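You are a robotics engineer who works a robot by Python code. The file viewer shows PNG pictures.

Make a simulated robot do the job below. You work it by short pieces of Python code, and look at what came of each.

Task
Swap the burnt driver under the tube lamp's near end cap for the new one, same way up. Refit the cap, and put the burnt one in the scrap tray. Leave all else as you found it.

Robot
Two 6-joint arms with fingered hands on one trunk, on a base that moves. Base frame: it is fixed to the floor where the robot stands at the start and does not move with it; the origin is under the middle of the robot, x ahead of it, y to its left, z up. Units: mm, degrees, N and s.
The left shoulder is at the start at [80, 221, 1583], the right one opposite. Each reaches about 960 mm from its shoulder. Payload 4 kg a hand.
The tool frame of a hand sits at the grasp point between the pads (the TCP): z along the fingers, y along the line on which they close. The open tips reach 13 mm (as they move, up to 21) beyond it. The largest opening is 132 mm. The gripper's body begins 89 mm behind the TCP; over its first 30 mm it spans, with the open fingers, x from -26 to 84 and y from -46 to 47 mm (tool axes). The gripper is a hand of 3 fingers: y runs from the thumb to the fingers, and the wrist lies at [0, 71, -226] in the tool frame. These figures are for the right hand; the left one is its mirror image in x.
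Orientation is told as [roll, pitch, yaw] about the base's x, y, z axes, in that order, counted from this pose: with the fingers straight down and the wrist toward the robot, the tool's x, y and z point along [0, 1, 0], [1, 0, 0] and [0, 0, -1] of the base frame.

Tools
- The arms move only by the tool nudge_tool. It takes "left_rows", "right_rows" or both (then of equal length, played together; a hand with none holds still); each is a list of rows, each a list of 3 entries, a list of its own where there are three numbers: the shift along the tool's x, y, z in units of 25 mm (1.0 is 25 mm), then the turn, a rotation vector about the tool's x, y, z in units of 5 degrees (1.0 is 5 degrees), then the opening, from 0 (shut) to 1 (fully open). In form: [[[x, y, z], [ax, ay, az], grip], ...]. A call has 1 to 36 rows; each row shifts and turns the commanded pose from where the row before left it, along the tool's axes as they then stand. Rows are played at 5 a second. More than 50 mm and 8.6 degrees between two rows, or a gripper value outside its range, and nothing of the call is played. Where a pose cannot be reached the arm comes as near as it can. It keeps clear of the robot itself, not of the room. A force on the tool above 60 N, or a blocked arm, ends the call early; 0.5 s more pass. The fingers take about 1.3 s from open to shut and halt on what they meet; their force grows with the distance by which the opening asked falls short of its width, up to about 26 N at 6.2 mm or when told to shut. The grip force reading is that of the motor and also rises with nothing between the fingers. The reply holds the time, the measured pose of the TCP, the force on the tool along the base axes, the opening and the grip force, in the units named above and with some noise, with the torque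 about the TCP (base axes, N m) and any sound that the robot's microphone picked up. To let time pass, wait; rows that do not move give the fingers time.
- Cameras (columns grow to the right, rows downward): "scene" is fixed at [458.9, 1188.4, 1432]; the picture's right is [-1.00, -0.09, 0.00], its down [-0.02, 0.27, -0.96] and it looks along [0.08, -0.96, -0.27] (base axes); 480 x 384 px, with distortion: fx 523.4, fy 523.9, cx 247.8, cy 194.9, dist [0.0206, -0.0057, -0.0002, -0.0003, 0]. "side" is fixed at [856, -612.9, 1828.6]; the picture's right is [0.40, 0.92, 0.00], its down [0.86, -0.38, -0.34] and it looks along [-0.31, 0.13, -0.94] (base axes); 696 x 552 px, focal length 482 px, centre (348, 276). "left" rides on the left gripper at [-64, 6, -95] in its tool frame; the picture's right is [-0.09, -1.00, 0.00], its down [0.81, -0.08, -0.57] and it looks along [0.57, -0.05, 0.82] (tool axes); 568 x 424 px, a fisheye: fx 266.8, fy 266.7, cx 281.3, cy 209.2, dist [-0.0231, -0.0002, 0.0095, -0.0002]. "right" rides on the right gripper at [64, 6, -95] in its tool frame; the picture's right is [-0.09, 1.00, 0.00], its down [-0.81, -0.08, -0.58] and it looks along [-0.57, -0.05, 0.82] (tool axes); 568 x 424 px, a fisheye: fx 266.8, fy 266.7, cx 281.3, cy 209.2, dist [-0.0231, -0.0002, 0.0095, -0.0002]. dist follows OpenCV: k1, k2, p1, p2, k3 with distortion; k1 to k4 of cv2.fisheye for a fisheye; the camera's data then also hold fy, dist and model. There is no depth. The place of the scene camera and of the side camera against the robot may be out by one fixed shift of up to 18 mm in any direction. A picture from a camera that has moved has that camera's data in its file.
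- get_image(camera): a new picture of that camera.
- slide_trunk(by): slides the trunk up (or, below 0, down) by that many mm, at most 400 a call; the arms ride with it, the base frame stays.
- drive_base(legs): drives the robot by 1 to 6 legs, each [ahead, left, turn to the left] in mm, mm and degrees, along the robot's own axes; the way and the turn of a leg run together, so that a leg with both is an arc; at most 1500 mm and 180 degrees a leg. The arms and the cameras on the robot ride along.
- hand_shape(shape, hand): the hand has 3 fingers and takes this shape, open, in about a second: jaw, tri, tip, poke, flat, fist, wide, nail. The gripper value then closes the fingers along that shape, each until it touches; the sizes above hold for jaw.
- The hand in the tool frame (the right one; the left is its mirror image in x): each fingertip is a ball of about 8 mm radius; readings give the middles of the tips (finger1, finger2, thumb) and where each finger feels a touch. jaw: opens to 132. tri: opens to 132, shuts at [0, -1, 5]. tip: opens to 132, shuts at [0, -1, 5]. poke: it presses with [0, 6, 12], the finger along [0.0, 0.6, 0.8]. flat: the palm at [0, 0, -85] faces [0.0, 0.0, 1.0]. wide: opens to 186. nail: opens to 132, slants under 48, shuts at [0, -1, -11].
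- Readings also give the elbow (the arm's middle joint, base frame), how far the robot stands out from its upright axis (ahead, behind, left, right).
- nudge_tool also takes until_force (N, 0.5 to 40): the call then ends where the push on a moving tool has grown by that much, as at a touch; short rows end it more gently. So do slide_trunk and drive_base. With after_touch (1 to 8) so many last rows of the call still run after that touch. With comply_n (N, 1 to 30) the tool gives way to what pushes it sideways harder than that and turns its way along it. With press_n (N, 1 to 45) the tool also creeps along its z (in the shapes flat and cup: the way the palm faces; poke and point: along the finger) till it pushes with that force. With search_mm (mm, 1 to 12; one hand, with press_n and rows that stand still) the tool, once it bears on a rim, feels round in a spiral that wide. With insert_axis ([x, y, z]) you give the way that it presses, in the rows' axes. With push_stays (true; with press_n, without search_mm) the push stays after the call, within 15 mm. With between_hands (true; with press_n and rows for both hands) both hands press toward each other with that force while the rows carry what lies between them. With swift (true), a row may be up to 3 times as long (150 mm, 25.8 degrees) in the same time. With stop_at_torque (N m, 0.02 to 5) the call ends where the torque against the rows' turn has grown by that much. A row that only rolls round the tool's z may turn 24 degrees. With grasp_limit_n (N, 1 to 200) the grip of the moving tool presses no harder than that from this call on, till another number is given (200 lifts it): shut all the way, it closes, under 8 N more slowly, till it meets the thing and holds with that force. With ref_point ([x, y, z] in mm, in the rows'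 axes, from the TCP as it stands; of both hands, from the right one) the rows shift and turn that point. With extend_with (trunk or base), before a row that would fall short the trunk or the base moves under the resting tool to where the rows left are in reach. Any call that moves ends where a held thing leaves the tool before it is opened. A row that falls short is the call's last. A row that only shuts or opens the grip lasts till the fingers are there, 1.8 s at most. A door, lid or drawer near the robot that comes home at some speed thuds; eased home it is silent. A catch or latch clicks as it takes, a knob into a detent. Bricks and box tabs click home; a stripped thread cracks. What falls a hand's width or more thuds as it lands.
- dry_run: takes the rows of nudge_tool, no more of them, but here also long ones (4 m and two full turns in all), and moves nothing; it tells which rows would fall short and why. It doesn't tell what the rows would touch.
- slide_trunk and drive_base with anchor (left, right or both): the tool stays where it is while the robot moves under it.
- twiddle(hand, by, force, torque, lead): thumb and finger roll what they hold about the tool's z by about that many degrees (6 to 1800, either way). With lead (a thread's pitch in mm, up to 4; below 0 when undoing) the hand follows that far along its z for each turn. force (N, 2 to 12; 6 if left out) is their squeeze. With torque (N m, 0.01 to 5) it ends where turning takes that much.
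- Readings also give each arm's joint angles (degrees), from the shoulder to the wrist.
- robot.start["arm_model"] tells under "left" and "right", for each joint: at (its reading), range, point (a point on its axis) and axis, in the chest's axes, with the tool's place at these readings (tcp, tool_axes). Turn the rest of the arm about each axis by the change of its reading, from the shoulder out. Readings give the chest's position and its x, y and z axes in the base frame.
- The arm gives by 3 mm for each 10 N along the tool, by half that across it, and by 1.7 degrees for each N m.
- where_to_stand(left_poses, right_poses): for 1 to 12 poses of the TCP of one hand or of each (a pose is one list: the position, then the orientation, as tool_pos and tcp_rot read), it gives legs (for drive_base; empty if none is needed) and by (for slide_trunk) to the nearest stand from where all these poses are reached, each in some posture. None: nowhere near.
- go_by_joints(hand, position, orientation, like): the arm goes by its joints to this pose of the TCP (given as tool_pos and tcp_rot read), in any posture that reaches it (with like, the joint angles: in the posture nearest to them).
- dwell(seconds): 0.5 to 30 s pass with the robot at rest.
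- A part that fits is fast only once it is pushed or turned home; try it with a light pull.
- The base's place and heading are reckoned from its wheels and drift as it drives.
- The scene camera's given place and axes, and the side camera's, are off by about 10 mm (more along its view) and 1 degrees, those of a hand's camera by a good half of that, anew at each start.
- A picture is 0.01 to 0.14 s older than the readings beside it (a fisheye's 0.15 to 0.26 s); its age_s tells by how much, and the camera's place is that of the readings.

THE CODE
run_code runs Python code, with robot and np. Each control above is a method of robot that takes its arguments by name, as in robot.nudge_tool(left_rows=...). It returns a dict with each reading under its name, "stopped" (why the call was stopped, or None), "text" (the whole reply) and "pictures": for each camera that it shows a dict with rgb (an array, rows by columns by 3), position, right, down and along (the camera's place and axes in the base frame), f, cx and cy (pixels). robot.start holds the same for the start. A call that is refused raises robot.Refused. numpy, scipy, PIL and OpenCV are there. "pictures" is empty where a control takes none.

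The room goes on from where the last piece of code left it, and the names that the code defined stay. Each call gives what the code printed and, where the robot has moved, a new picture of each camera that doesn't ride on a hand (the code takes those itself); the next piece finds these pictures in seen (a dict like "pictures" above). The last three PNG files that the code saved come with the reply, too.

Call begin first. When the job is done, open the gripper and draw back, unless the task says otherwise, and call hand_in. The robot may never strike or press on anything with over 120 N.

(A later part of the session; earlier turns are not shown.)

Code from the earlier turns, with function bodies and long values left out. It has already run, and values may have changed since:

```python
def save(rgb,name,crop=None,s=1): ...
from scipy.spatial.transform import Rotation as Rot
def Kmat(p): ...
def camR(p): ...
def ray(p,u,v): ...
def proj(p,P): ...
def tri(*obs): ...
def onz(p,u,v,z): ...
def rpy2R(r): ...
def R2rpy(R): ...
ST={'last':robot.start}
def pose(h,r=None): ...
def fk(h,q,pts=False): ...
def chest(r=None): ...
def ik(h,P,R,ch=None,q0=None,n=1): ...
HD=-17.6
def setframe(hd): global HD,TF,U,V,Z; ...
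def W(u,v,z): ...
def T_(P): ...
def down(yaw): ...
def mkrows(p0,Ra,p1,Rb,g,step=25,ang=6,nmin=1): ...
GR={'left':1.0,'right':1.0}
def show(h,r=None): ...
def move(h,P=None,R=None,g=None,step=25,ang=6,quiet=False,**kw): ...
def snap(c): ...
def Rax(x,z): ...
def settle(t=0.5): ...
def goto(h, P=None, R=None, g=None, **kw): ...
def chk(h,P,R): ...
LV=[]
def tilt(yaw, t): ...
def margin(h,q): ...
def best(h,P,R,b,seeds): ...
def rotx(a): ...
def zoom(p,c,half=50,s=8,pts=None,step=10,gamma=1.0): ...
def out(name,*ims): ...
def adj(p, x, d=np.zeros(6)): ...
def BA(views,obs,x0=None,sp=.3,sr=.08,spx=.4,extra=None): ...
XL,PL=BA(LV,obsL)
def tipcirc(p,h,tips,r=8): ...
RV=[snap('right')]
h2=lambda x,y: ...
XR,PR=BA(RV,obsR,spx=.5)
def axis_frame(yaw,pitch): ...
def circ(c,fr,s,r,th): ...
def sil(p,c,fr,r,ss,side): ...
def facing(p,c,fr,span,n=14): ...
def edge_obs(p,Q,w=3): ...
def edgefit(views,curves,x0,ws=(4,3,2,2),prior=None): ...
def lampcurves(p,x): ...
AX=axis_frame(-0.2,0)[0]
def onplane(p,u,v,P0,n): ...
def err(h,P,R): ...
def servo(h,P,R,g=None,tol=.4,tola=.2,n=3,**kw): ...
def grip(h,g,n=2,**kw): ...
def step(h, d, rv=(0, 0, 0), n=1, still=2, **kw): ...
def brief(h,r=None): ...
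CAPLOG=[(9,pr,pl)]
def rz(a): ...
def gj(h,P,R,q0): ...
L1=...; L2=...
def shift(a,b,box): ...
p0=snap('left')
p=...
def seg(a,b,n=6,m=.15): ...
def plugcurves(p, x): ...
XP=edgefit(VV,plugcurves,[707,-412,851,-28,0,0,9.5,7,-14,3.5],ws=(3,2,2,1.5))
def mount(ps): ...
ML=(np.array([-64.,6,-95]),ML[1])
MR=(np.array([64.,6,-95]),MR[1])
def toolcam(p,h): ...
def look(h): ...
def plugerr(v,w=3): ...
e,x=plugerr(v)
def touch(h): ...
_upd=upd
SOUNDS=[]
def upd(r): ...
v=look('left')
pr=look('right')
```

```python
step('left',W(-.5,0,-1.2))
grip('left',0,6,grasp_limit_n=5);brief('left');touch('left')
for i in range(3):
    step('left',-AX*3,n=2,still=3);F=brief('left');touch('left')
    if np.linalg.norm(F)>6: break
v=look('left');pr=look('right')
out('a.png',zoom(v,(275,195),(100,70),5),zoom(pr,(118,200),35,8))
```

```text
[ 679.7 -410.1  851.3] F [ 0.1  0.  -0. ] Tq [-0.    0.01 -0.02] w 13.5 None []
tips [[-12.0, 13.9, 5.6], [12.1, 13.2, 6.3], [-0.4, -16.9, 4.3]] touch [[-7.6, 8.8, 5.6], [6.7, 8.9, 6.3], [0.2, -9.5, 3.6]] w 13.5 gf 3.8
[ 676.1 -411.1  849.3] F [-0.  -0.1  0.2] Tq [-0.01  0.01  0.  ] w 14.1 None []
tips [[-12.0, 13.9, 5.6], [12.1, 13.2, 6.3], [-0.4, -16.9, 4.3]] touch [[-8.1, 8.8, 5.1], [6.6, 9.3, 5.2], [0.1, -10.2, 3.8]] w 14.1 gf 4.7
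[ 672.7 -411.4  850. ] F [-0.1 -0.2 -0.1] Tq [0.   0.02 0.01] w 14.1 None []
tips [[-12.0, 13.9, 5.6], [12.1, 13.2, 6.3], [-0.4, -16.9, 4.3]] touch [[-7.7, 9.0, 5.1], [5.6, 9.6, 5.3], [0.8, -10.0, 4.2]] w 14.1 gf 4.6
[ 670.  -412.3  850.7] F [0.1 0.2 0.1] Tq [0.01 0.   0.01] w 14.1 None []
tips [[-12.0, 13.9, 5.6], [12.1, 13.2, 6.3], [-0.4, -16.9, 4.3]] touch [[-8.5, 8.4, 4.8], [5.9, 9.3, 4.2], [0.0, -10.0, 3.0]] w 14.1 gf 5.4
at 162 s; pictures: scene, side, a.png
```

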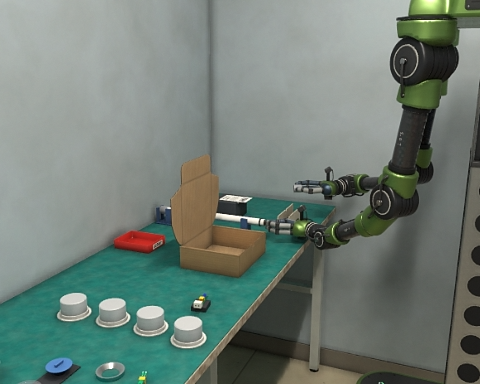

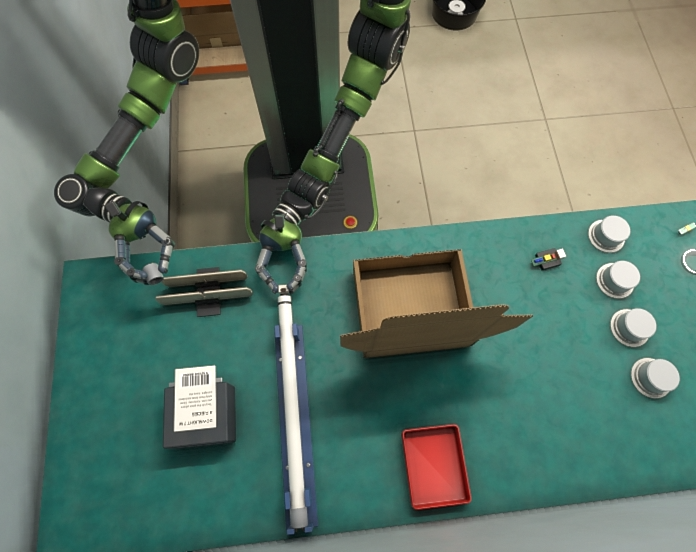

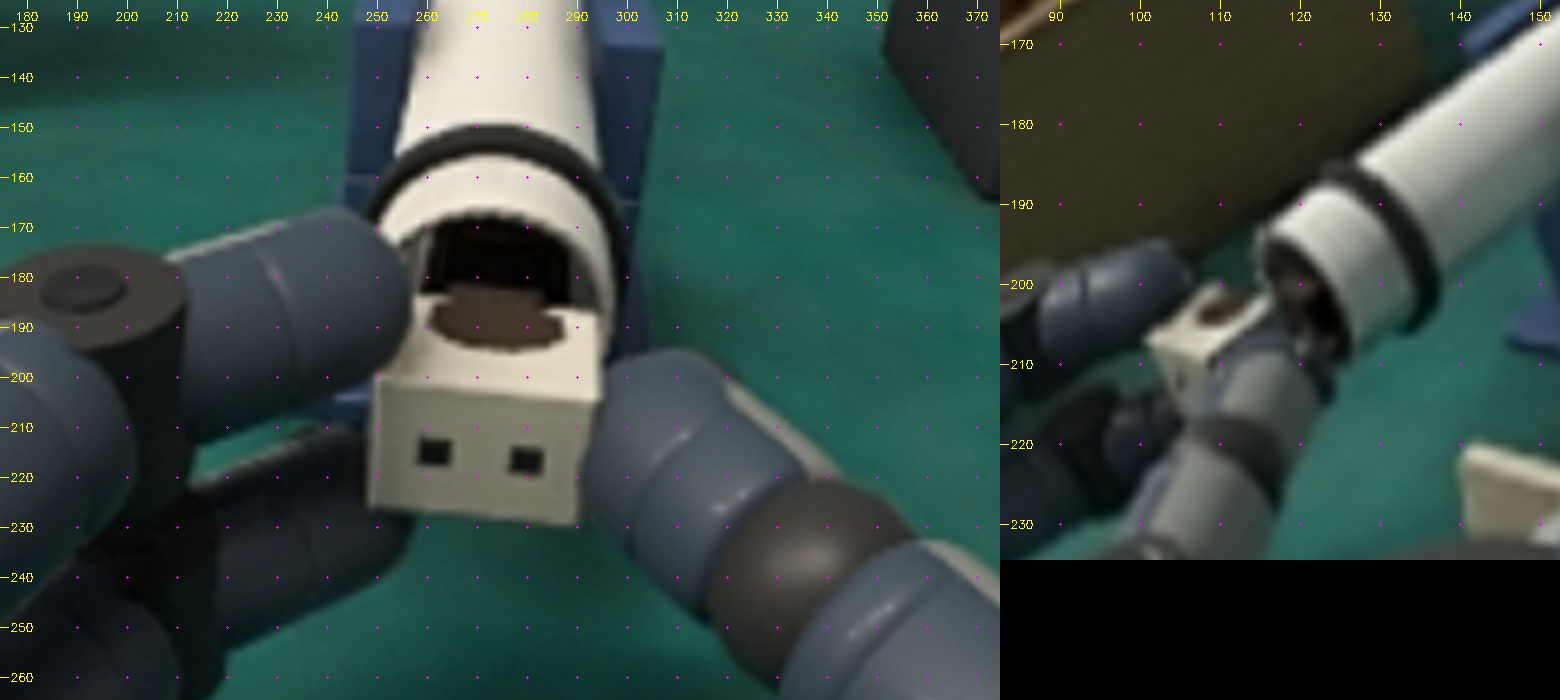

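```python
grip('left',0.15,3);grip('left',0.28,3);v=look('left');pr=look('right')
out('a.png',zoom(v,(275,195),(100,70),5),zoom(pr,(118,200),35,8))
step('left',-AX*50,n=5);V1=look('left')
step('left',-AX*20+Z*35,n=3)
gj('left',W(610,-412,900),tilt(90,45),[-38,-8,0,100,15,-40,104])
V2=look('left')
goto('left',W(660,-412,880),tilt(90,45),step=10);V3=look('left')
c=W(685,-411,851)
out('b.png',*[zoom(v,proj(v,c),40,6,gamma=.7) for v in (V1,V2,V3)])
```

```text
left t 170.8 uvz [ 609.74 -411.08  899.4 ] rpy [-44.7   0.1  72.2] F(uvz) [ 0.09 -0.29  0.  ] Tq [ 0.01 -0.01 -0.01] w 37.6 gf 0.1 q [-37.7  -6.1   0.  104.8  15.  -43.1 105.2] STOP: None
left t 173.5 uvz [ 659.44 -413.98  881.3 ] rpy [-45.2  -0.2  72.7] F(uvz) [ 0.38 -0.2  -0.1 ] Tq [-0.02  0.    0.02] w 37.6 gf 0.0 q [-33.6   0.1   0.   95.   20.1 -40.5  98.3] STOP: None
at 174 s; pictures: scene, side, a.png, b.png
```

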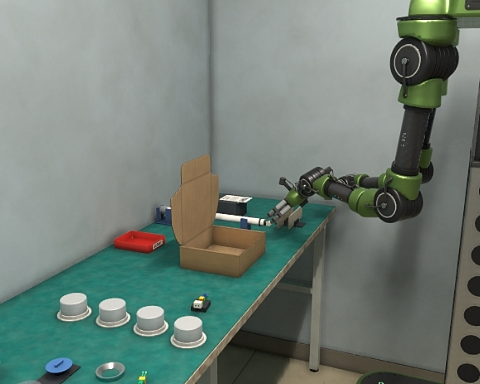

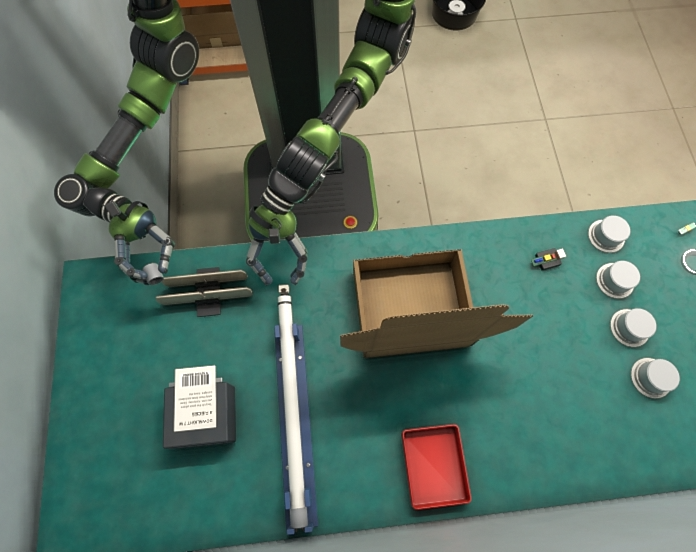

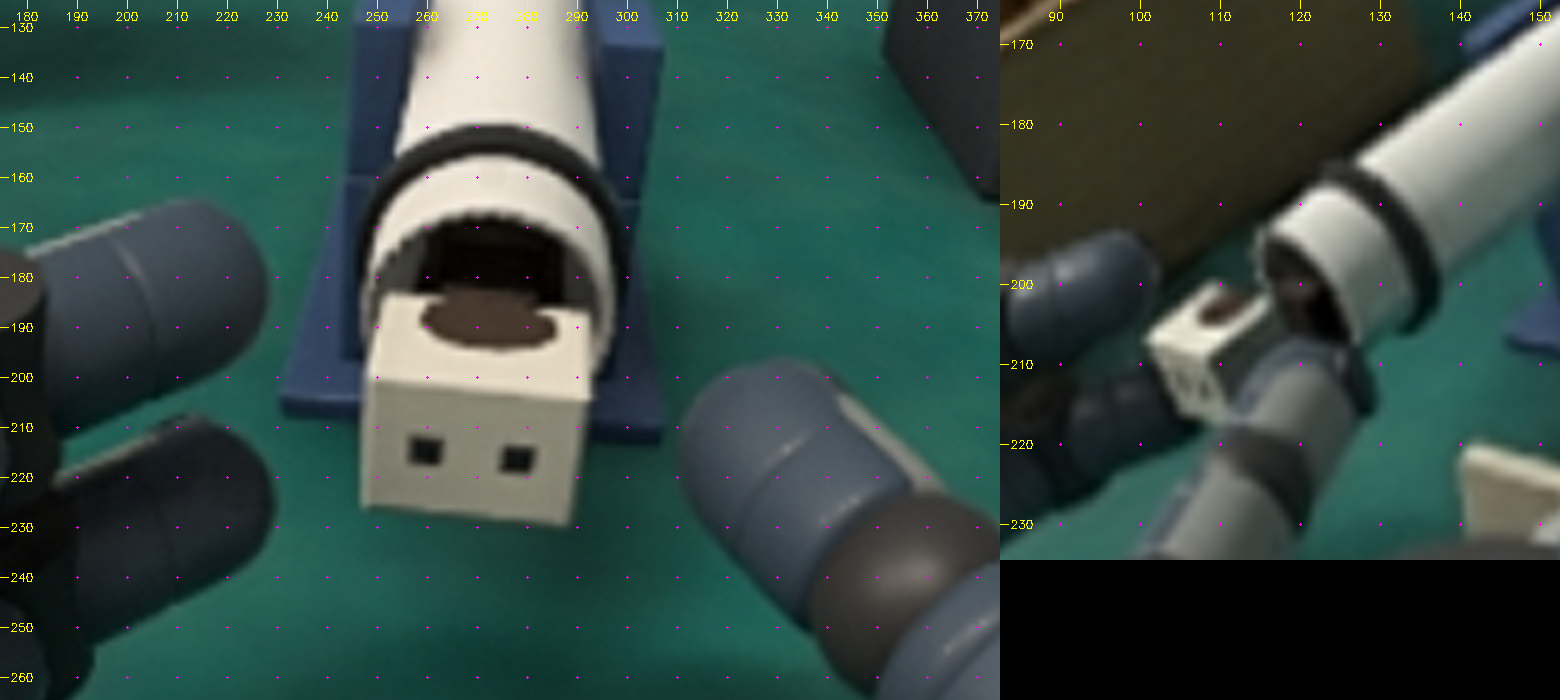

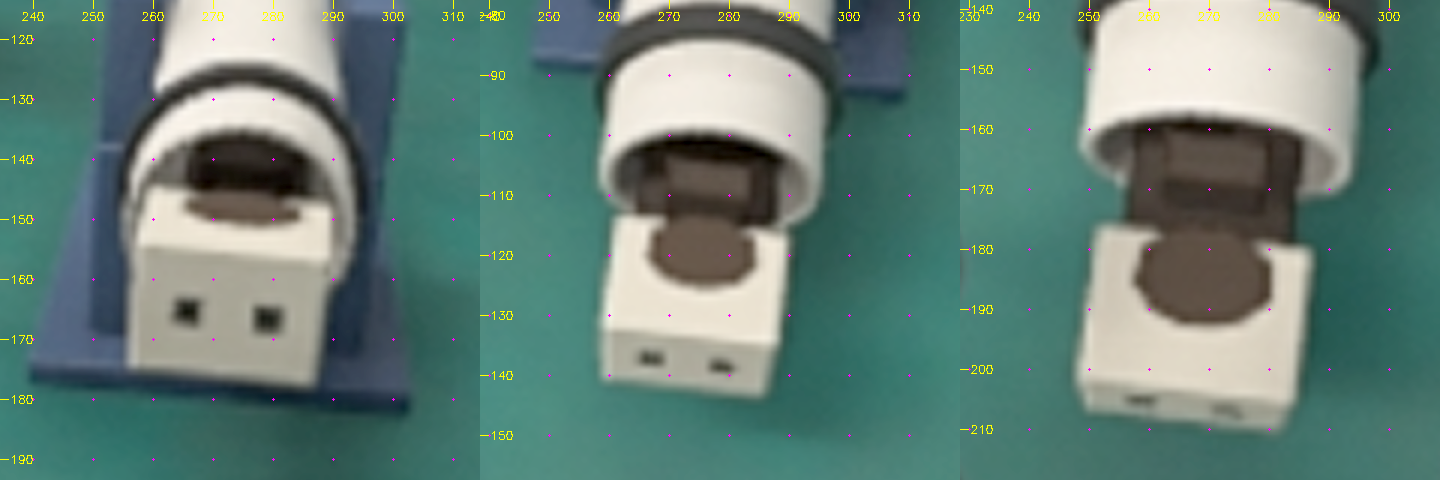

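```python
import itertools
def boxedges(p,c,Rm,hs,n=7,skip=(),vis=None):
    d=Rm.T@(p['position']-c);o=[]
    if vis is not None: d=vis
    for k in range(3):
        i,j=[m for m in range(3) if m!=k]
        for si in(1,-1):
            for sj in(1,-1):
                fi,fj=si*d[i]>hs[i],sj*d[j]>hs[j]
                if not(fi or fj) or (k,si,sj) in skip: continue
                A=np.zeros(3);A[i]=si*hs[i];A[j]=sj*hs[j];B=A.copy();A[k]=-hs[k];B[k]=hs[k]
                o.append(seg(c+Rm@A,c+Rm@B,n))
    return o
PH=np.array([6.95,9.35,6.9])
def drvR(x): return Rot.from_euler('ZYX',[HD+x[3],-x[4],x[5]],degrees=True).as_matrix()
def mouthcurves(p,c,ri=11,ro=12.9,sring=12.6,inner=True):
    fr=axis_frame(-.2,0);o=[circ(c,fr,0,ri,facing(p,c,fr,60)),circ(c,fr,sring,12.9,facing(p,c,fr,55)),circ(c,fr,sring+4.3,14.6,facing(p,c,fr,50))]
    for sd in(1,-1): o.append(sil(p,c,fr,ro,np.linspace(2,10,5),sd));o.append(sil(p,c,fr,ro,np.linspace(25,50,5),sd))
    return o
VIS={}
def both(p,x):
    k=id(p)
    if k not in VIS: VIS[k]=drvR(x).T@(p['position']-W(*x[:3]))
    return boxedges(p,W(*x[:3]),drvR(x),PH,vis=VIS[k])+mouthcurves(p,W(*x[6:9]),x[9],12.9,x[10])
x0=np.array([675,-410.8,850,0,0,0,692.4,-411,849.5,11,12.4])
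XB=edgefit([V1,V2,V3],both,x0,ws=(3,3,2,2),prior=lambda y:(y-x0)*np.array([0,0,0,.3,.3,.3,0,0,0,1,1]))
for v in (V1,V2,V3): edgefit([v],both,XB,ws=(2,2),prior=lambda y:(y-XB)*np.array([.5,.5,.5,.3,.3,.3,.5,.5,.5,30,30]))
out('b.png',*[zoom(v,proj(v,c),40,6,np.vstack([proj(v,C) for C in both(v,XB)]),gamma=.7) for v in (V1,V2,V3)])
```

```text
n 289 med 0.32 x [ 676.54 -410.29  850.07   -1.8     0.93    0.34  693.91 -410.94  849.16   12.02   12.6 ]
n 117 med 0.13 x [ 676.01 -410.12  850.43   -2.25    3.21   -0.09  693.43 -410.71  849.31   12.02   12.6 ]
n 94 med 0.12 x [ 676.21 -410.28  850.98   -1.79    0.81    0.4   693.55 -409.07  849.59   12.02   12.6 ]
n 122 med 0.19 x [ 675.96 -410.53  852.54   -1.5    -0.02    0.8   693.51 -411.2   850.06   12.02   12.6 ]
at 174 s; pictures: b.png
```

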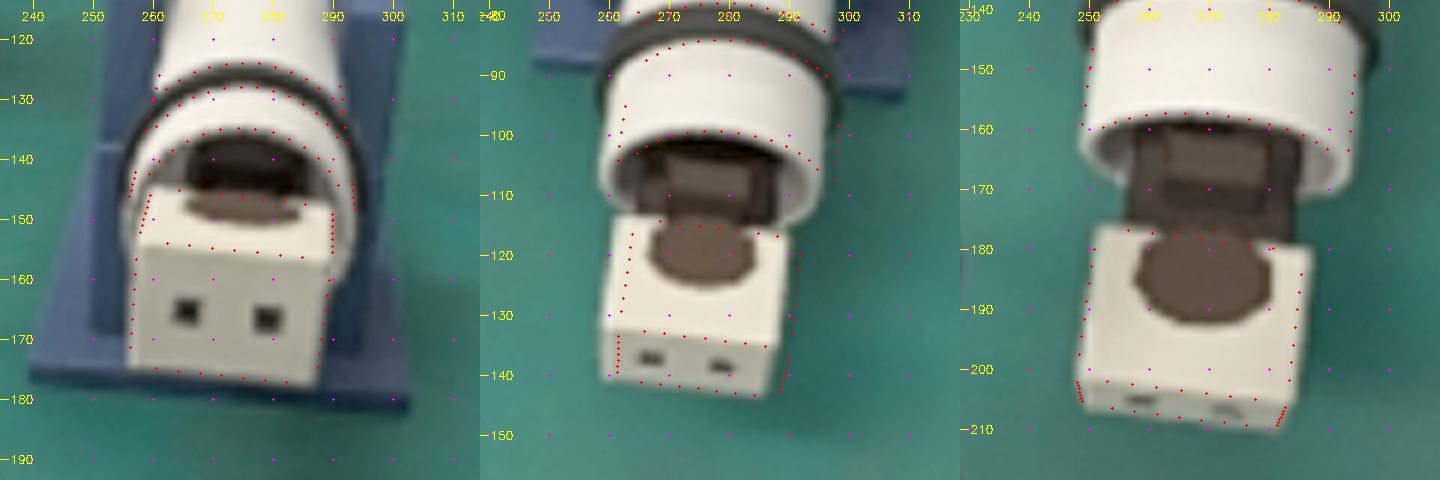

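```python
def rel(v,w=3,X=None):
    X=XB if X is None else X
    def f(p,y):
        x=X.copy();x[:3]+=y;x[6:9]+=y;return both(p,x)
    y=edgefit([v],f,np.zeros(3),ws=(w,2,2),prior=lambda y:y*1.0)
    P,R=v['tcp'];return R.T@(W(*(X[:3]+y))-P)
def tstep(h,d,n=1,**kw): return step(h,pose(h)[1]@np.array(d,float),n=n,**kw)
e=rel(V3);print('plug in tool',e)
tstep('left',e-[0,1,16],n=3);v=look('left');e=rel(v);print('plug in tool',e)
tstep('left',e-[0,1,4.8],n=3,until_force=4);brief('left');v=look('left');e=rel(v);print('plug in tool',e)
pr=look('right')
out('a.png',zoom(v,(275,195),(100,70),5),zoom(pr,(118,200),35,8))
```

```text
n 114 med 0.22 x [-0.31 -0.26  0.81]
plug in tool [ 9.69  3.28 33.43]
n 113 med 0.24 x [ 1.09 -0.24  0.43]
plug in tool [ 0.52  1.03 15.81]
[ 673.6 -409.6  853.3] F [ 0.1  0.  -0.1] Tq [ 0.02  0.05 -0.01] w 37.6 None []
n 111 med 0.28 x [0.68 1.4  0.24]
plug in tool [-0.58  0.71  4.69]
at 178 s; pictures: scene, side, a.png
```

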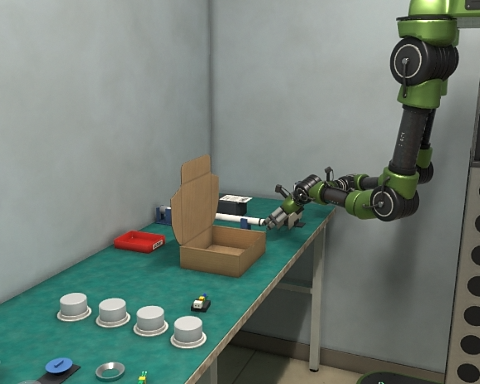

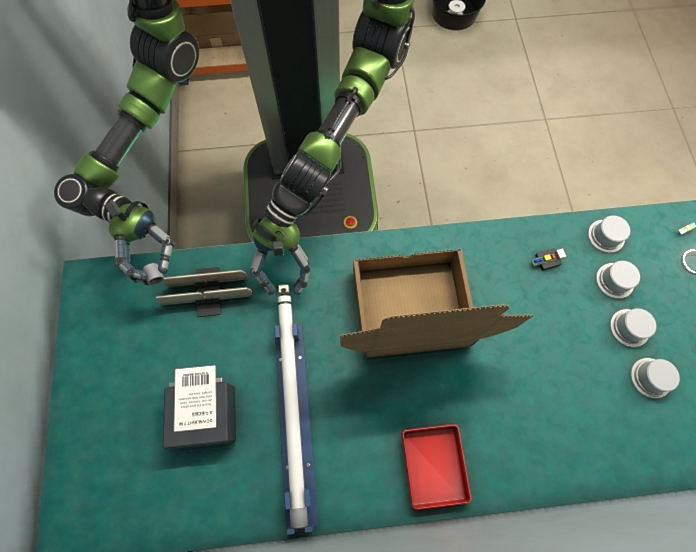

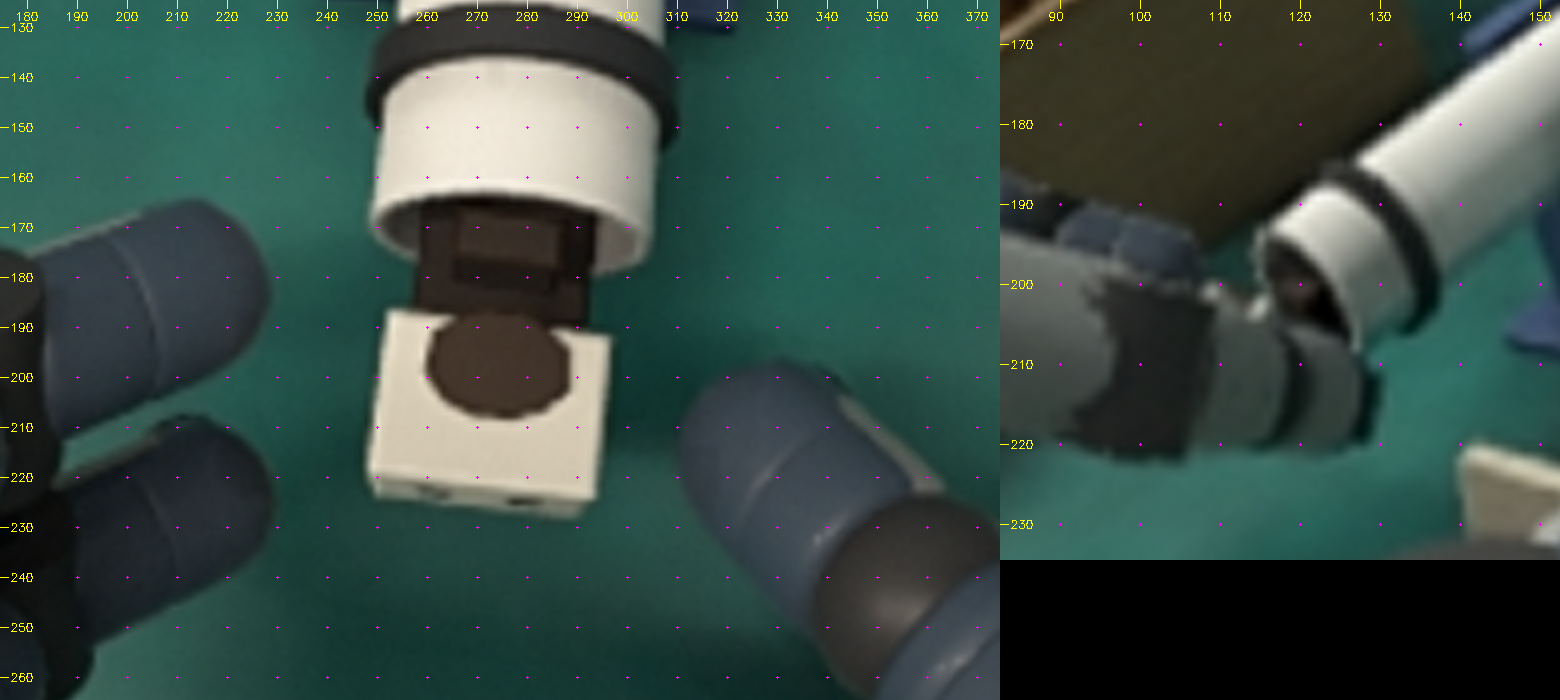

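```python
grip('left',0,6,grasp_limit_n=6);brief('left');touch('left')
DLOG=[(0,look('left'),look('right'))];d=0
for s,dz in ((5,1.2),(10,0),(10,0),(10,0),(10,0),(10,0)):
    step('left',-AX*s+Z*dz,n=3,still=3);F=brief('left');d+=s
    DLOG.append((d,look('left'),look('right')))
    if np.linalg.norm(F)>4 or ST['last']['stopped']: break
touch('left')
out('a.png',zoom(DLOG[0][1],(275,145),(60,100),4),zoom(DLOG[3][1],(275,145),(60,100),4),zoom(DLOG[-1][1],(275,145),(60,100),4))
out('b.png',zoom(DLOG[-2][2],(105,210),40,8,gamma=.7),zoom(DLOG[-1][2],(105,210),40,8,gamma=.7))
```

```text
[ 673.5 -409.5  853.2] F [-0.   0.1 -0.1] Tq [-0.02  0.    0.02] w 16.1 None []
tips [[-11.5, 14.1, 5.6], [11.7, 15.2, 5.1], [0.0, -16.8, 2.7]] touch [[-11.3, 8.0, 4.9], [8.0, 10.1, 5.3], [0.3, -9.8, 3.7]] w 16.1 gf 6.1
[ 668.1 -410.   854.1] F [0.1 0.  0.4] Tq [-0.01  0.02  0.04] w 16.1 None []
[ 658.6 -411.3  854. ] F [-0.2 -0.1 -0. ] Tq [0.01 0.   0.03] w 16.1 None []
[ 648.  -410.2  854.5] F [-0.1  0.3 -0. ] Tq [ 0.01 -0.06 -0.02] w 16.1 None []
[ 637.8 -410.3  855.8] F [ 0.1 -0.3 -0.2] Tq [-0.01 -0.03  0.02] w 16.1 None []
[ 628.4 -411.   854.3] F [-0.   0.2  0.1] Tq [ 0.    0.02 -0.01] w 15.2 None []
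[ 618.5 -409.9  855.5] F [-0.  -0.3 -0. ] Tq [ 0.    0.   -0.03] w 16.5 None []
tips [[-11.5, 14.1, 5.6], [11.6, 14.9, 5.4], [-1.1, -16.4, 3.0]] touch [[-10.7, 7.5, 4.4], [6.4, 9.9, 5.7], [-0.5, -10.2, 4.6]] w 16.5 gf 6.1
at 195 s; pictures: scene, side, a.png, b.png
```

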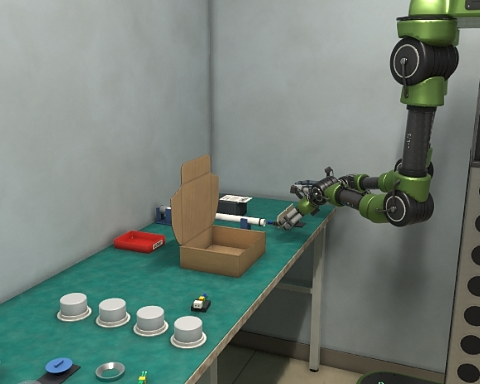

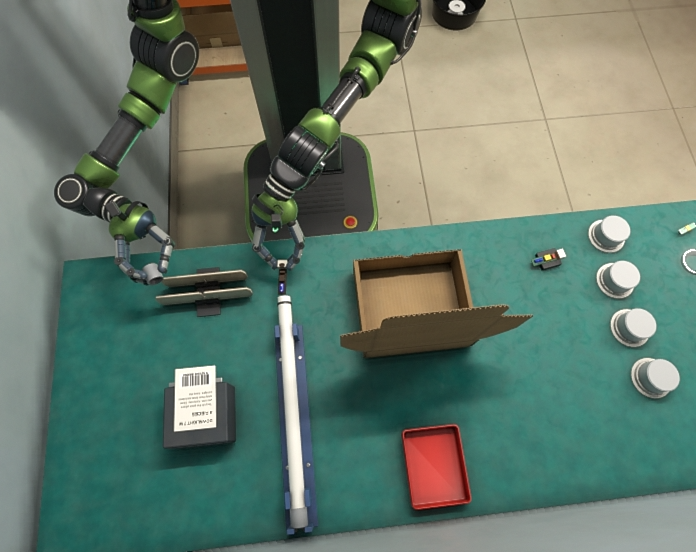

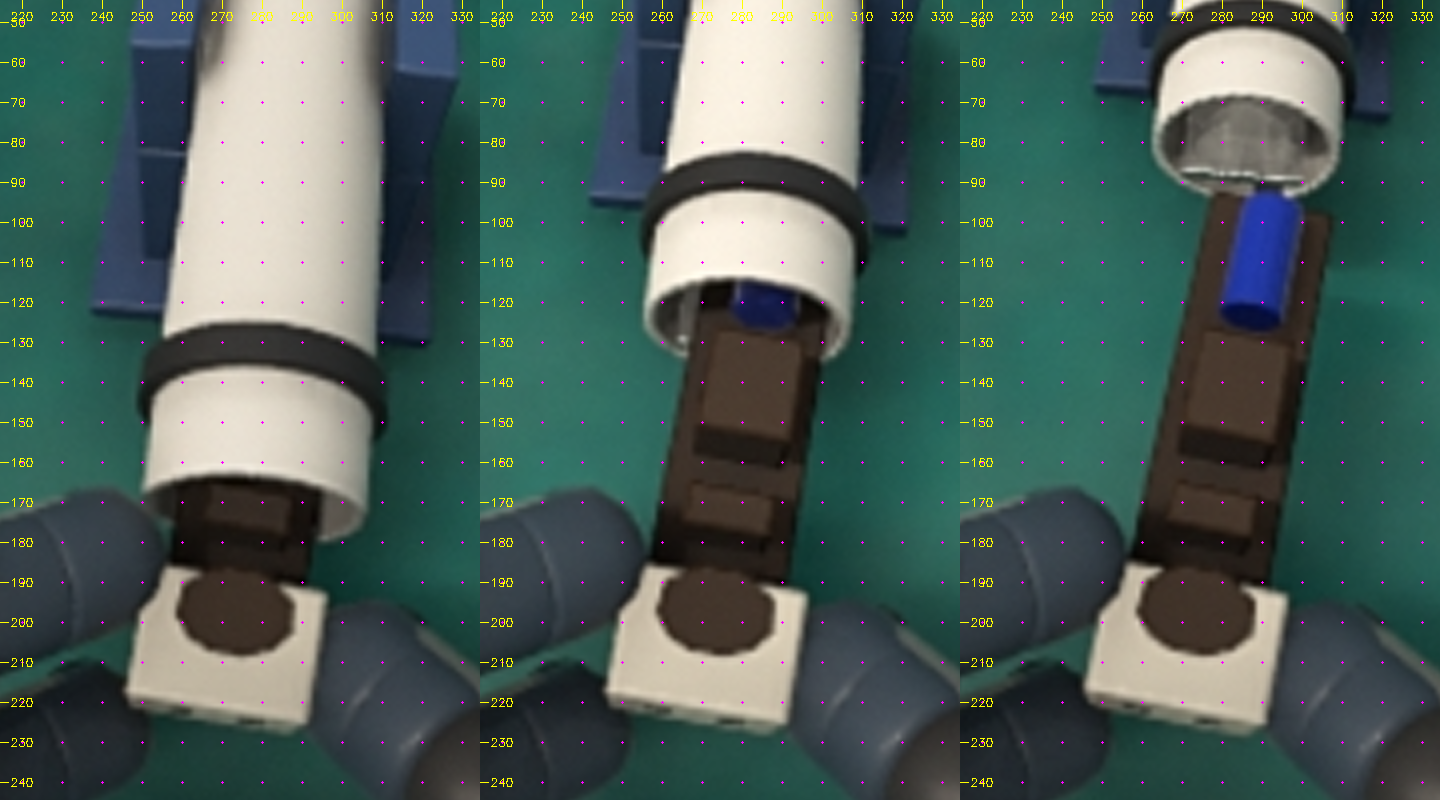

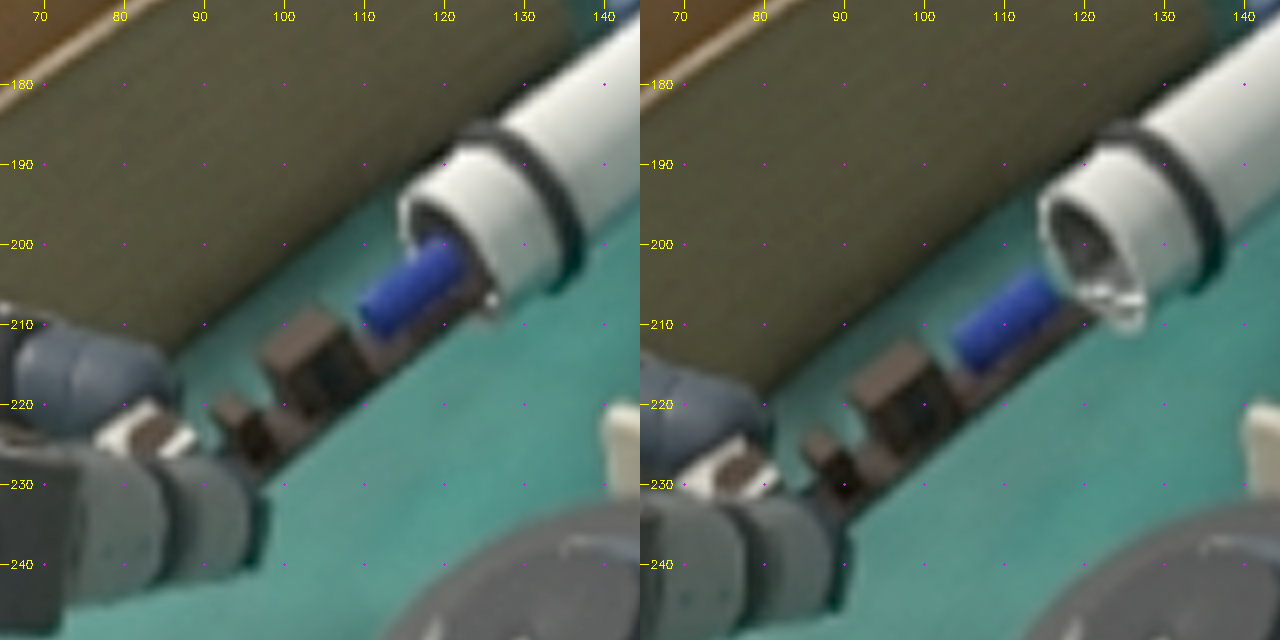

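```python
step('left',-AX*10+Z*25,n=3)
M1=look('left')
for b in [(130,100,1420),(200,100,1480),(130,250,1420),(200,250,1480),(130,400,1420),(180,400,1420),(180,400,1480),(130,550,1420)]:
    a=best('left',W(648,208,826),tilt(10,45),b,[[10,24,0,38,21,-100,-36]]);a0=best('left',W(648,208,870),tilt(10,45),b,[[10,24,0,38,21,-100,-36]])
    print(b,*[[x.round(0).tolist() for x in k] for k in (a,a0)])
for P in (W(600,60,830),W(600,-330,830)):
  for yw in (90,130): print(T_(P),yw,ik('left',P,tilt(yw,35))[0].round(0))
save(LV[0]['rgb'],'a.png',(0,0,284,212),4)
```

```text
(130, 100, 1420) [] []
(200, 100, 1480) [] []
(130, 250, 1420) [[-11.0, 20.0, 0.0, 61.0, 51.0, -108.0, 8.0]] [[-11.0, 18.0, 0.0, 71.0, 53.0, -113.0, 15.0]]
(200, 250, 1480) [[-13.0, 11.0, 0.0, 63.0, 50.0, -102.0, 4.0]] [[-13.0, 8.0, 0.0, 74.0, 52.0, -108.0, 11.0]]
(130, 400, 1420) [[-27.0, 31.0, 0.0, 43.0, 55.0, -92.0, 12.0]] [[-27.0, 27.0, 0.0, 56.0, 56.0, -97.0, 20.0]]
(180, 400, 1420) [[-30.0, 21.0, 0.0, 59.0, 56.0, -93.0, 19.0]] [[-30.0, 19.0, 0.0, 69.0, 57.0, -98.0, 26.0]]
(180, 400, 1480) [[-30.0, 27.0, 0.0, 38.0, 56.0, -85.0, 7.0]] [[-30.0, 22.0, 0.0, 55.0, 56.0, -91.0, 16.0]]
(130, 550, 1420) [] []
[600.  60. 830.] 90 [ 42.   2.   0.  89.  51. -96.  39.]
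[600.  60. 830.] 130 [ 30.  -9.   0. 100.  41. -58.  75.]
[ 600. -330.  830.] 90 [-24.  -9.   0. 100.  33. -49.  89.]
[ 600. -330.  830.] 130 [-39.  -3.   0.  94. -26. -46. 167.]
at 197 s; pictures: scene, side, a.png
```

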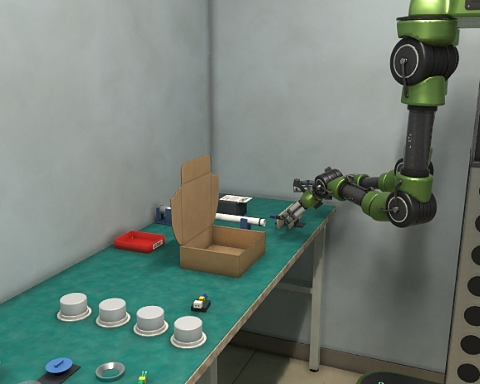

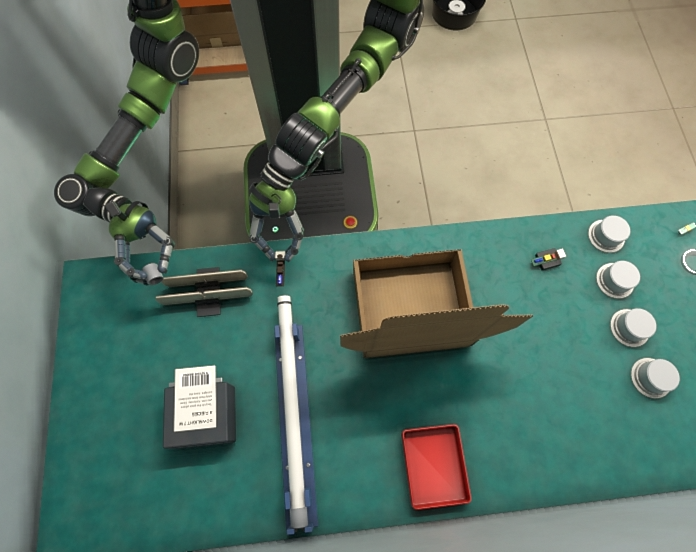

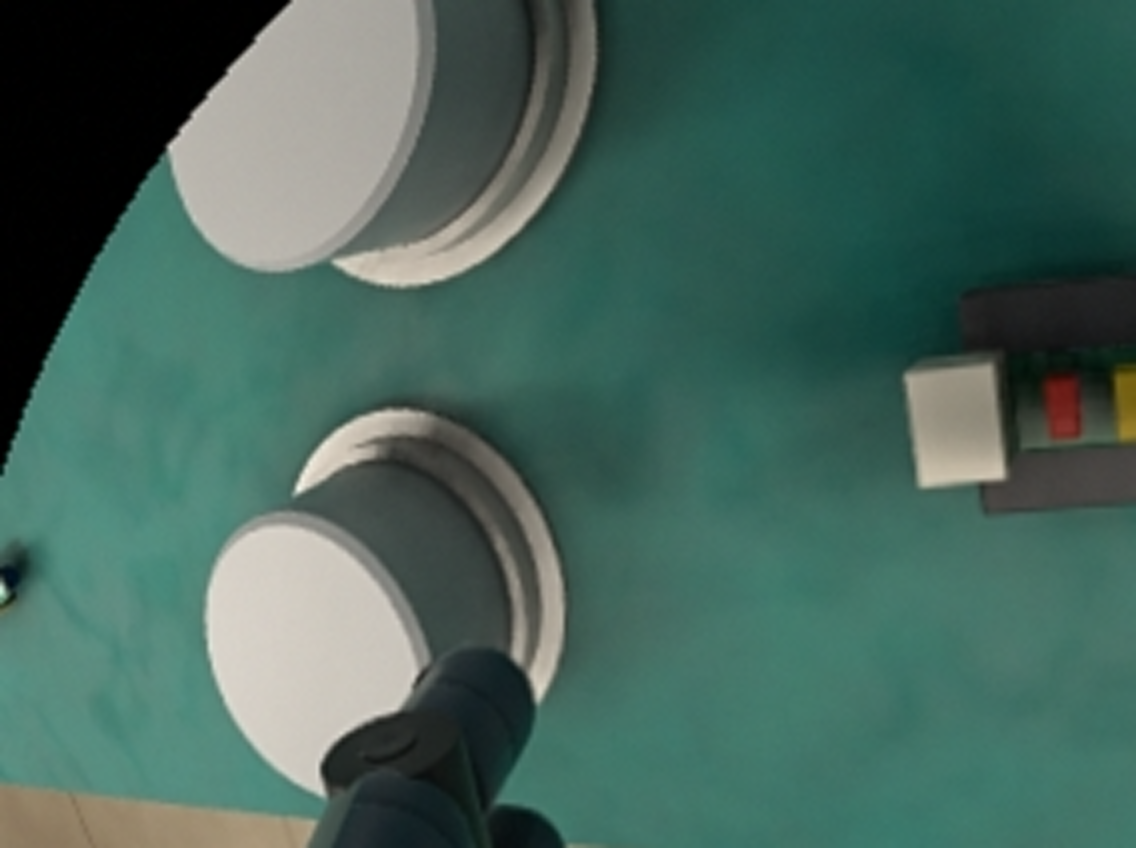

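```python
DM=dict(yc=30.7,yl=6.5,yw=5.5,yt=4.0,L=62.9,w=8.1,pt=-5.8,cz=-2.3,cr=3.5,c0=41.5,c1=60)
def drvcurves(p,c,Rm,m=DM,key=None,plug=True):
    k=(id(p),key)
    if k not in VIS: VIS[k]=Rm.T@(p['position']-c)
    d=VIS[k];o=[]
    if plug: o+=boxedges(p,c,Rm,PH,vis=d)
    f=lambda *q:c+Rm@np.array(q,float)
    y0,y1=m['yc']-m['yl'],m['yc']+m['yl']
    o+=[seg(f(y0,s*m['yw'],m['yt']),f(y1,s*m['yw'],m['yt'])) for s in(1,-1)]+[seg(f(y,-m['yw'],m['yt']),f(y,m['yw'],m['yt'])) for y in(y0,y1)]
    o+=[seg(f(12,s*m['w'],m['pt']),f(m['L'],s*m['w'],m['pt']),14,.03) for s in(1,-1)]
    o+=[seg(f(m['L'],s*4.5,m['pt']),f(m['L'],s*m['w'],m['pt']),3,.2) for s in(1,-1)]
    fr=(Rm[:,0],Rm[:,1],Rm[:,2])
    o+=[sil(p,f(0,0,m['cz']),fr,m['cr'],np.linspace(m['c0']+3,m['c1']-2,8),s) for s in(1,-1)]
    return o
LVa=[adj(q,XL) for q in LV]
keys=['yc','yl','yw','yt','L','w','pt','cz','cr']
def fmodel(p,x):
    m=dict(DM);m.update(zip(keys,x[6:15]));i=[id(q) for q in LVa].index(id(p))
    return drvcurves(p,W(*(x[:3]+x[15+3*i:18+3*i])),drvR(x),m,'m')
x0=np.r_[648.5,204.8,823.1,-80.3,0,0,[DM[k] for k in keys],np.zeros(18)]
xm=edgefit(LVa,fmodel,x0,ws=(2,2,1.5),prior=lambda y:np.r_[y[15:]*1.0,y[4:6]*5])
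DM.update(zip(keys,xm[6:15]));print({k:round(float(v),2) for k,v in DM.items()})
out('a.png',*[zoom(v,proj(v,W(652,180,823)),(65,50),4,np.vstack([proj(v,C) for C in fmodel(v,xm)]),gamma=.7) for v in (LVa[1],LVa[3],LVa[4])])
def inhand(v,x0,ws=(4,3,2,2),pw=(.3,.3,.5,.1,.1,.1),key='h',extra=()):
    x0=np.array(x0,float)
    return edgefit([v]+list(extra),lambda p,x:drvcurves(p,W(*x[:3]),drvR(x),DM,key),x0,ws=ws,prior=lambda y:(y-x0)*np.array(pw))
v=DLOG[-1][1];P,R=v['tcp'];c=P+R@np.array([-.5,.5,4.7])
xh=inhand(v,np.r_[T_(c),-4,0,0]);print('in tool',R.T@(W(*xh[:3])-P))
vr=DLOG[-1][2]
out('b.png',zoom(v,(280,155),(50,80),5,np.vstack([proj(v,C) for C in drvcurves(v,W(*xh[:3]),drvR(xh),DM,'h')]),gamma=.7),zoom(vr,(100,215),40,8,np.vstack([proj(vr,C) for C in drvcurves(vr,W(*xh[:3]),drvR(xh),DM,'h')]+[proj(vr,C) for C in mouthcurves(vr,W(*XB[6:9]),12)]),gamma=.7))
```

```text
n 715 med 0.17 x [648.36 204.71 821.61 -80.33   0.66   0.03  31.17   6.45   5.49   3.07  64.52   8.36  -8.61  -2.9    3.82  -0.24   0.98   0.06  -1.81  -0.14  -0.01
   0.7   -0.11   0.95   0.05   0.29   2.21  -0.22   0.04  -0.12   0.29  -0.33  -0.43]
{'yc': 31.17, 'yl': 6.45, 'yw': 5.49, 'yt': 3.07, 'L': 64.52, 'w': 8.36, 'pt': -8.61, 'cz': -2.9, 'cr': 3.82, 'c0': 41.5, 'c1': 60.0}
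n 119 med 0.33 x [ 622.91 -408.57  852.71   -5.83    5.58    1.04]
in tool [-1.3   1.21  5.13]
at 197 s; pictures: a.png, b.png
```

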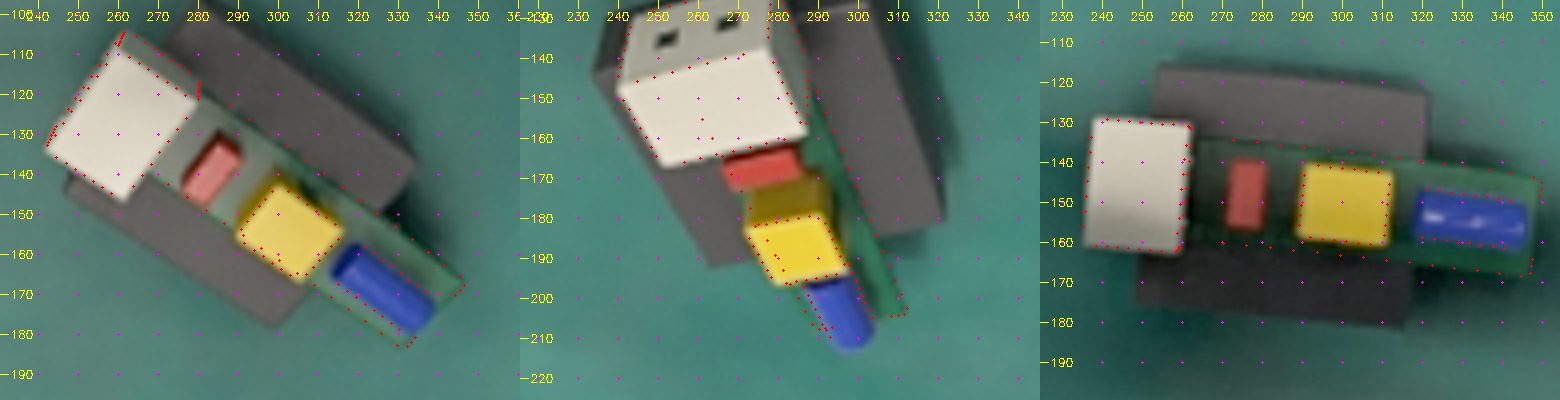

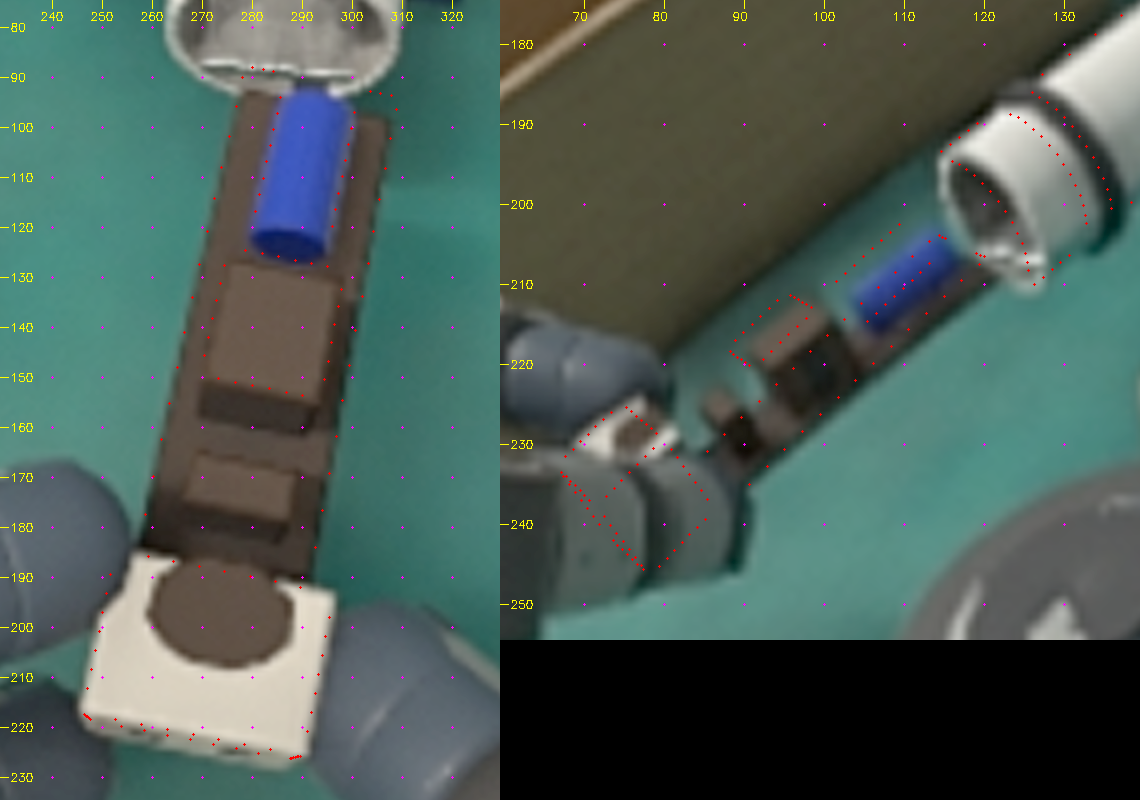

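```python
DM.update(yc=30.7,yl=6.5,yw=5.5,yt=4.0,L=62.9,w=8.2,pt=-6.3,cz=-2.0,cr=3.7)
goto('left',W(600,-335,875),tilt(90,38),step=12,ang=3)
goto('left',W(600,-335,832),tilt(90,38),step=10)
r=step('left',-Z*16,n=16,still=0,until_force=1.5);brief('left');settle();brief('left');touch('left')
v=look('left');save(v['rgb'],'a.png',(130,40,430,300),3)
```

```text
left t 199.2 uvz [ 600.38 -334.94  874.6 ] rpy [-38.    0.1  72.6] F(uvz) [ 0.46 -0.8   0.  ] Tq [ 0.01  0.01 -0.04] w 16.7 gf 6.3 q [-25.5 -10.9   0.  108.3  28.4 -51.4  93.2] STOP: None
left t 201.1 uvz [ 600.74 -334.41  833.1 ] rpy [-38.   0.  72.] F(uvz) [-0.38 -0.12 -0.1 ] Tq [ 0.   -0.01  0.  ] w 16.7 gf 5.9 q [-25.1 -10.7   0.  101.1  32.2 -45.8  87.5] STOP: None
[ 600.3 -334.8  819.8] F [-0.1  0.1  0.1] Tq [-0.02  0.02  0.  ] w 17.0 stopped in row 15 (left hand): the force on the tool changed by as much as was asked; the commanded pose now lies on the row's line, as far along as the tool got []
[ 600.9 -335.1  819.7] F [-0.   0.1  0. ] Tq [0.03 0.03 0.01] w 17.0 None []
tips [[-11.5, 14.1, 5.6], [12.2, 13.3, 3.6], [-1.1, -16.4, 3.0]] touch [[-11.1, 8.3, 5.2], [10.8, 11.5, 8.6], [-1.3, -10.5, 3.8]] w 17.0 gf 5.8
at 206 s; pictures: scene, side, a.png
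```

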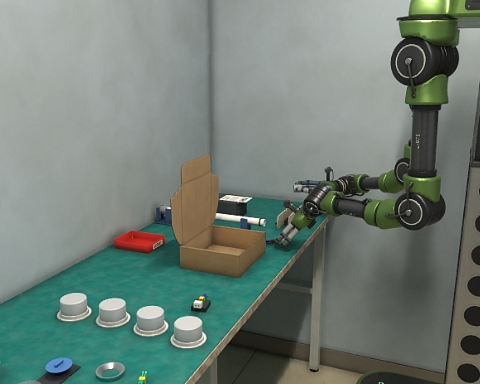

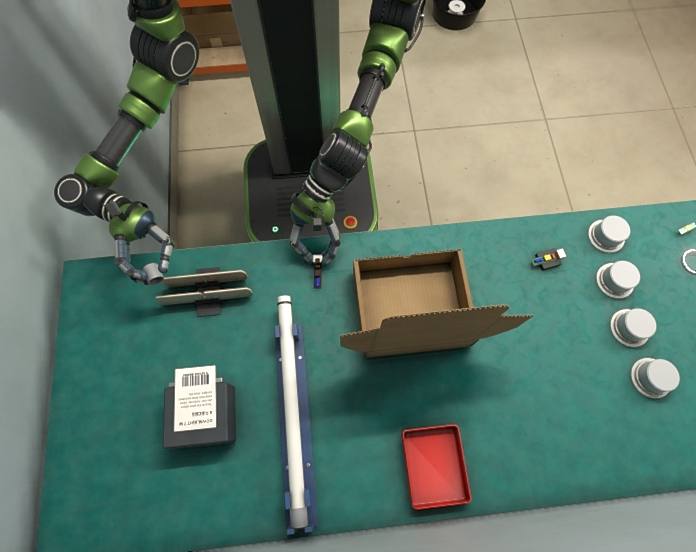

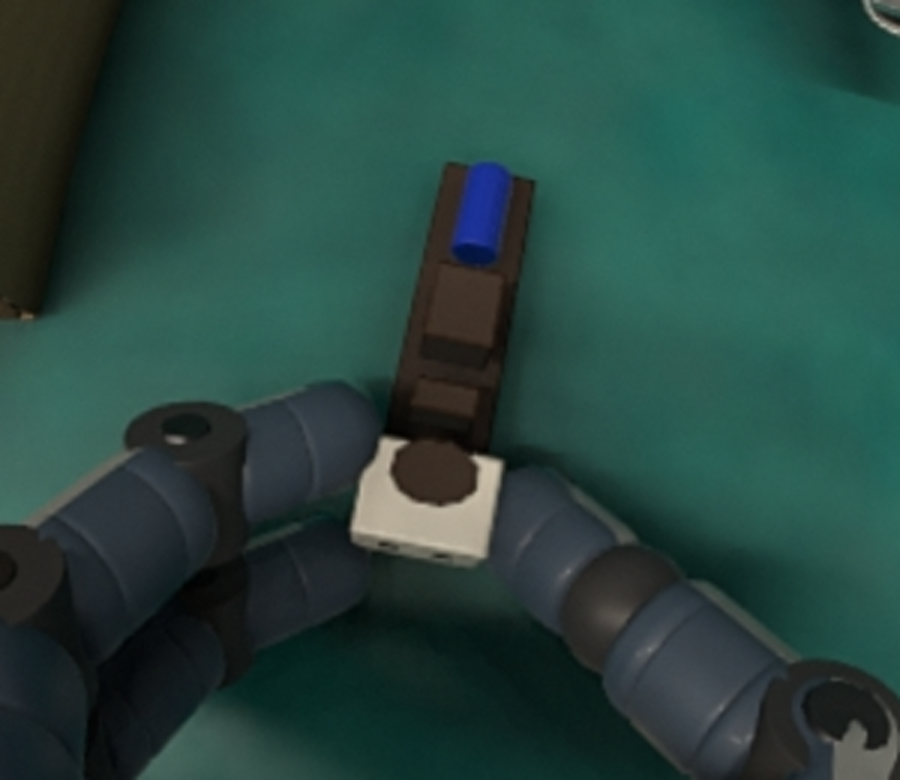

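```python
step('left',Z*1.2)
rows=[[[0,0,0],[0,0,0],g] for g in (0.10,0.12,0.14,0.16,0.18,0.20,0.22,0.25,0.28,0.28)]
upd(robot.nudge_tool(left_rows=rows));GR['left']=.28;settle();brief('left');touch('left')
v=look('left')
step('left',Z*40-U*10,n=4);BV=[look('left')]
out('a.png',zoom(v,(275,170),(100,100),4),zoom(BV[0],(275,170),(100,100),4))
```

```text
[ 600.6 -334.6  821.9] F [-0.3 -0.1 -0.2] Tq [ 0.   -0.01  0.02] w 35.5 None []
tips [[-12.3, 25.3, 5.2], [12.1, 25.8, 7.2], [-0.3, -28.0, 3.5]] touch None w 35.5 gf 0.1
at 212 s; pictures: scene, side, a.png
```

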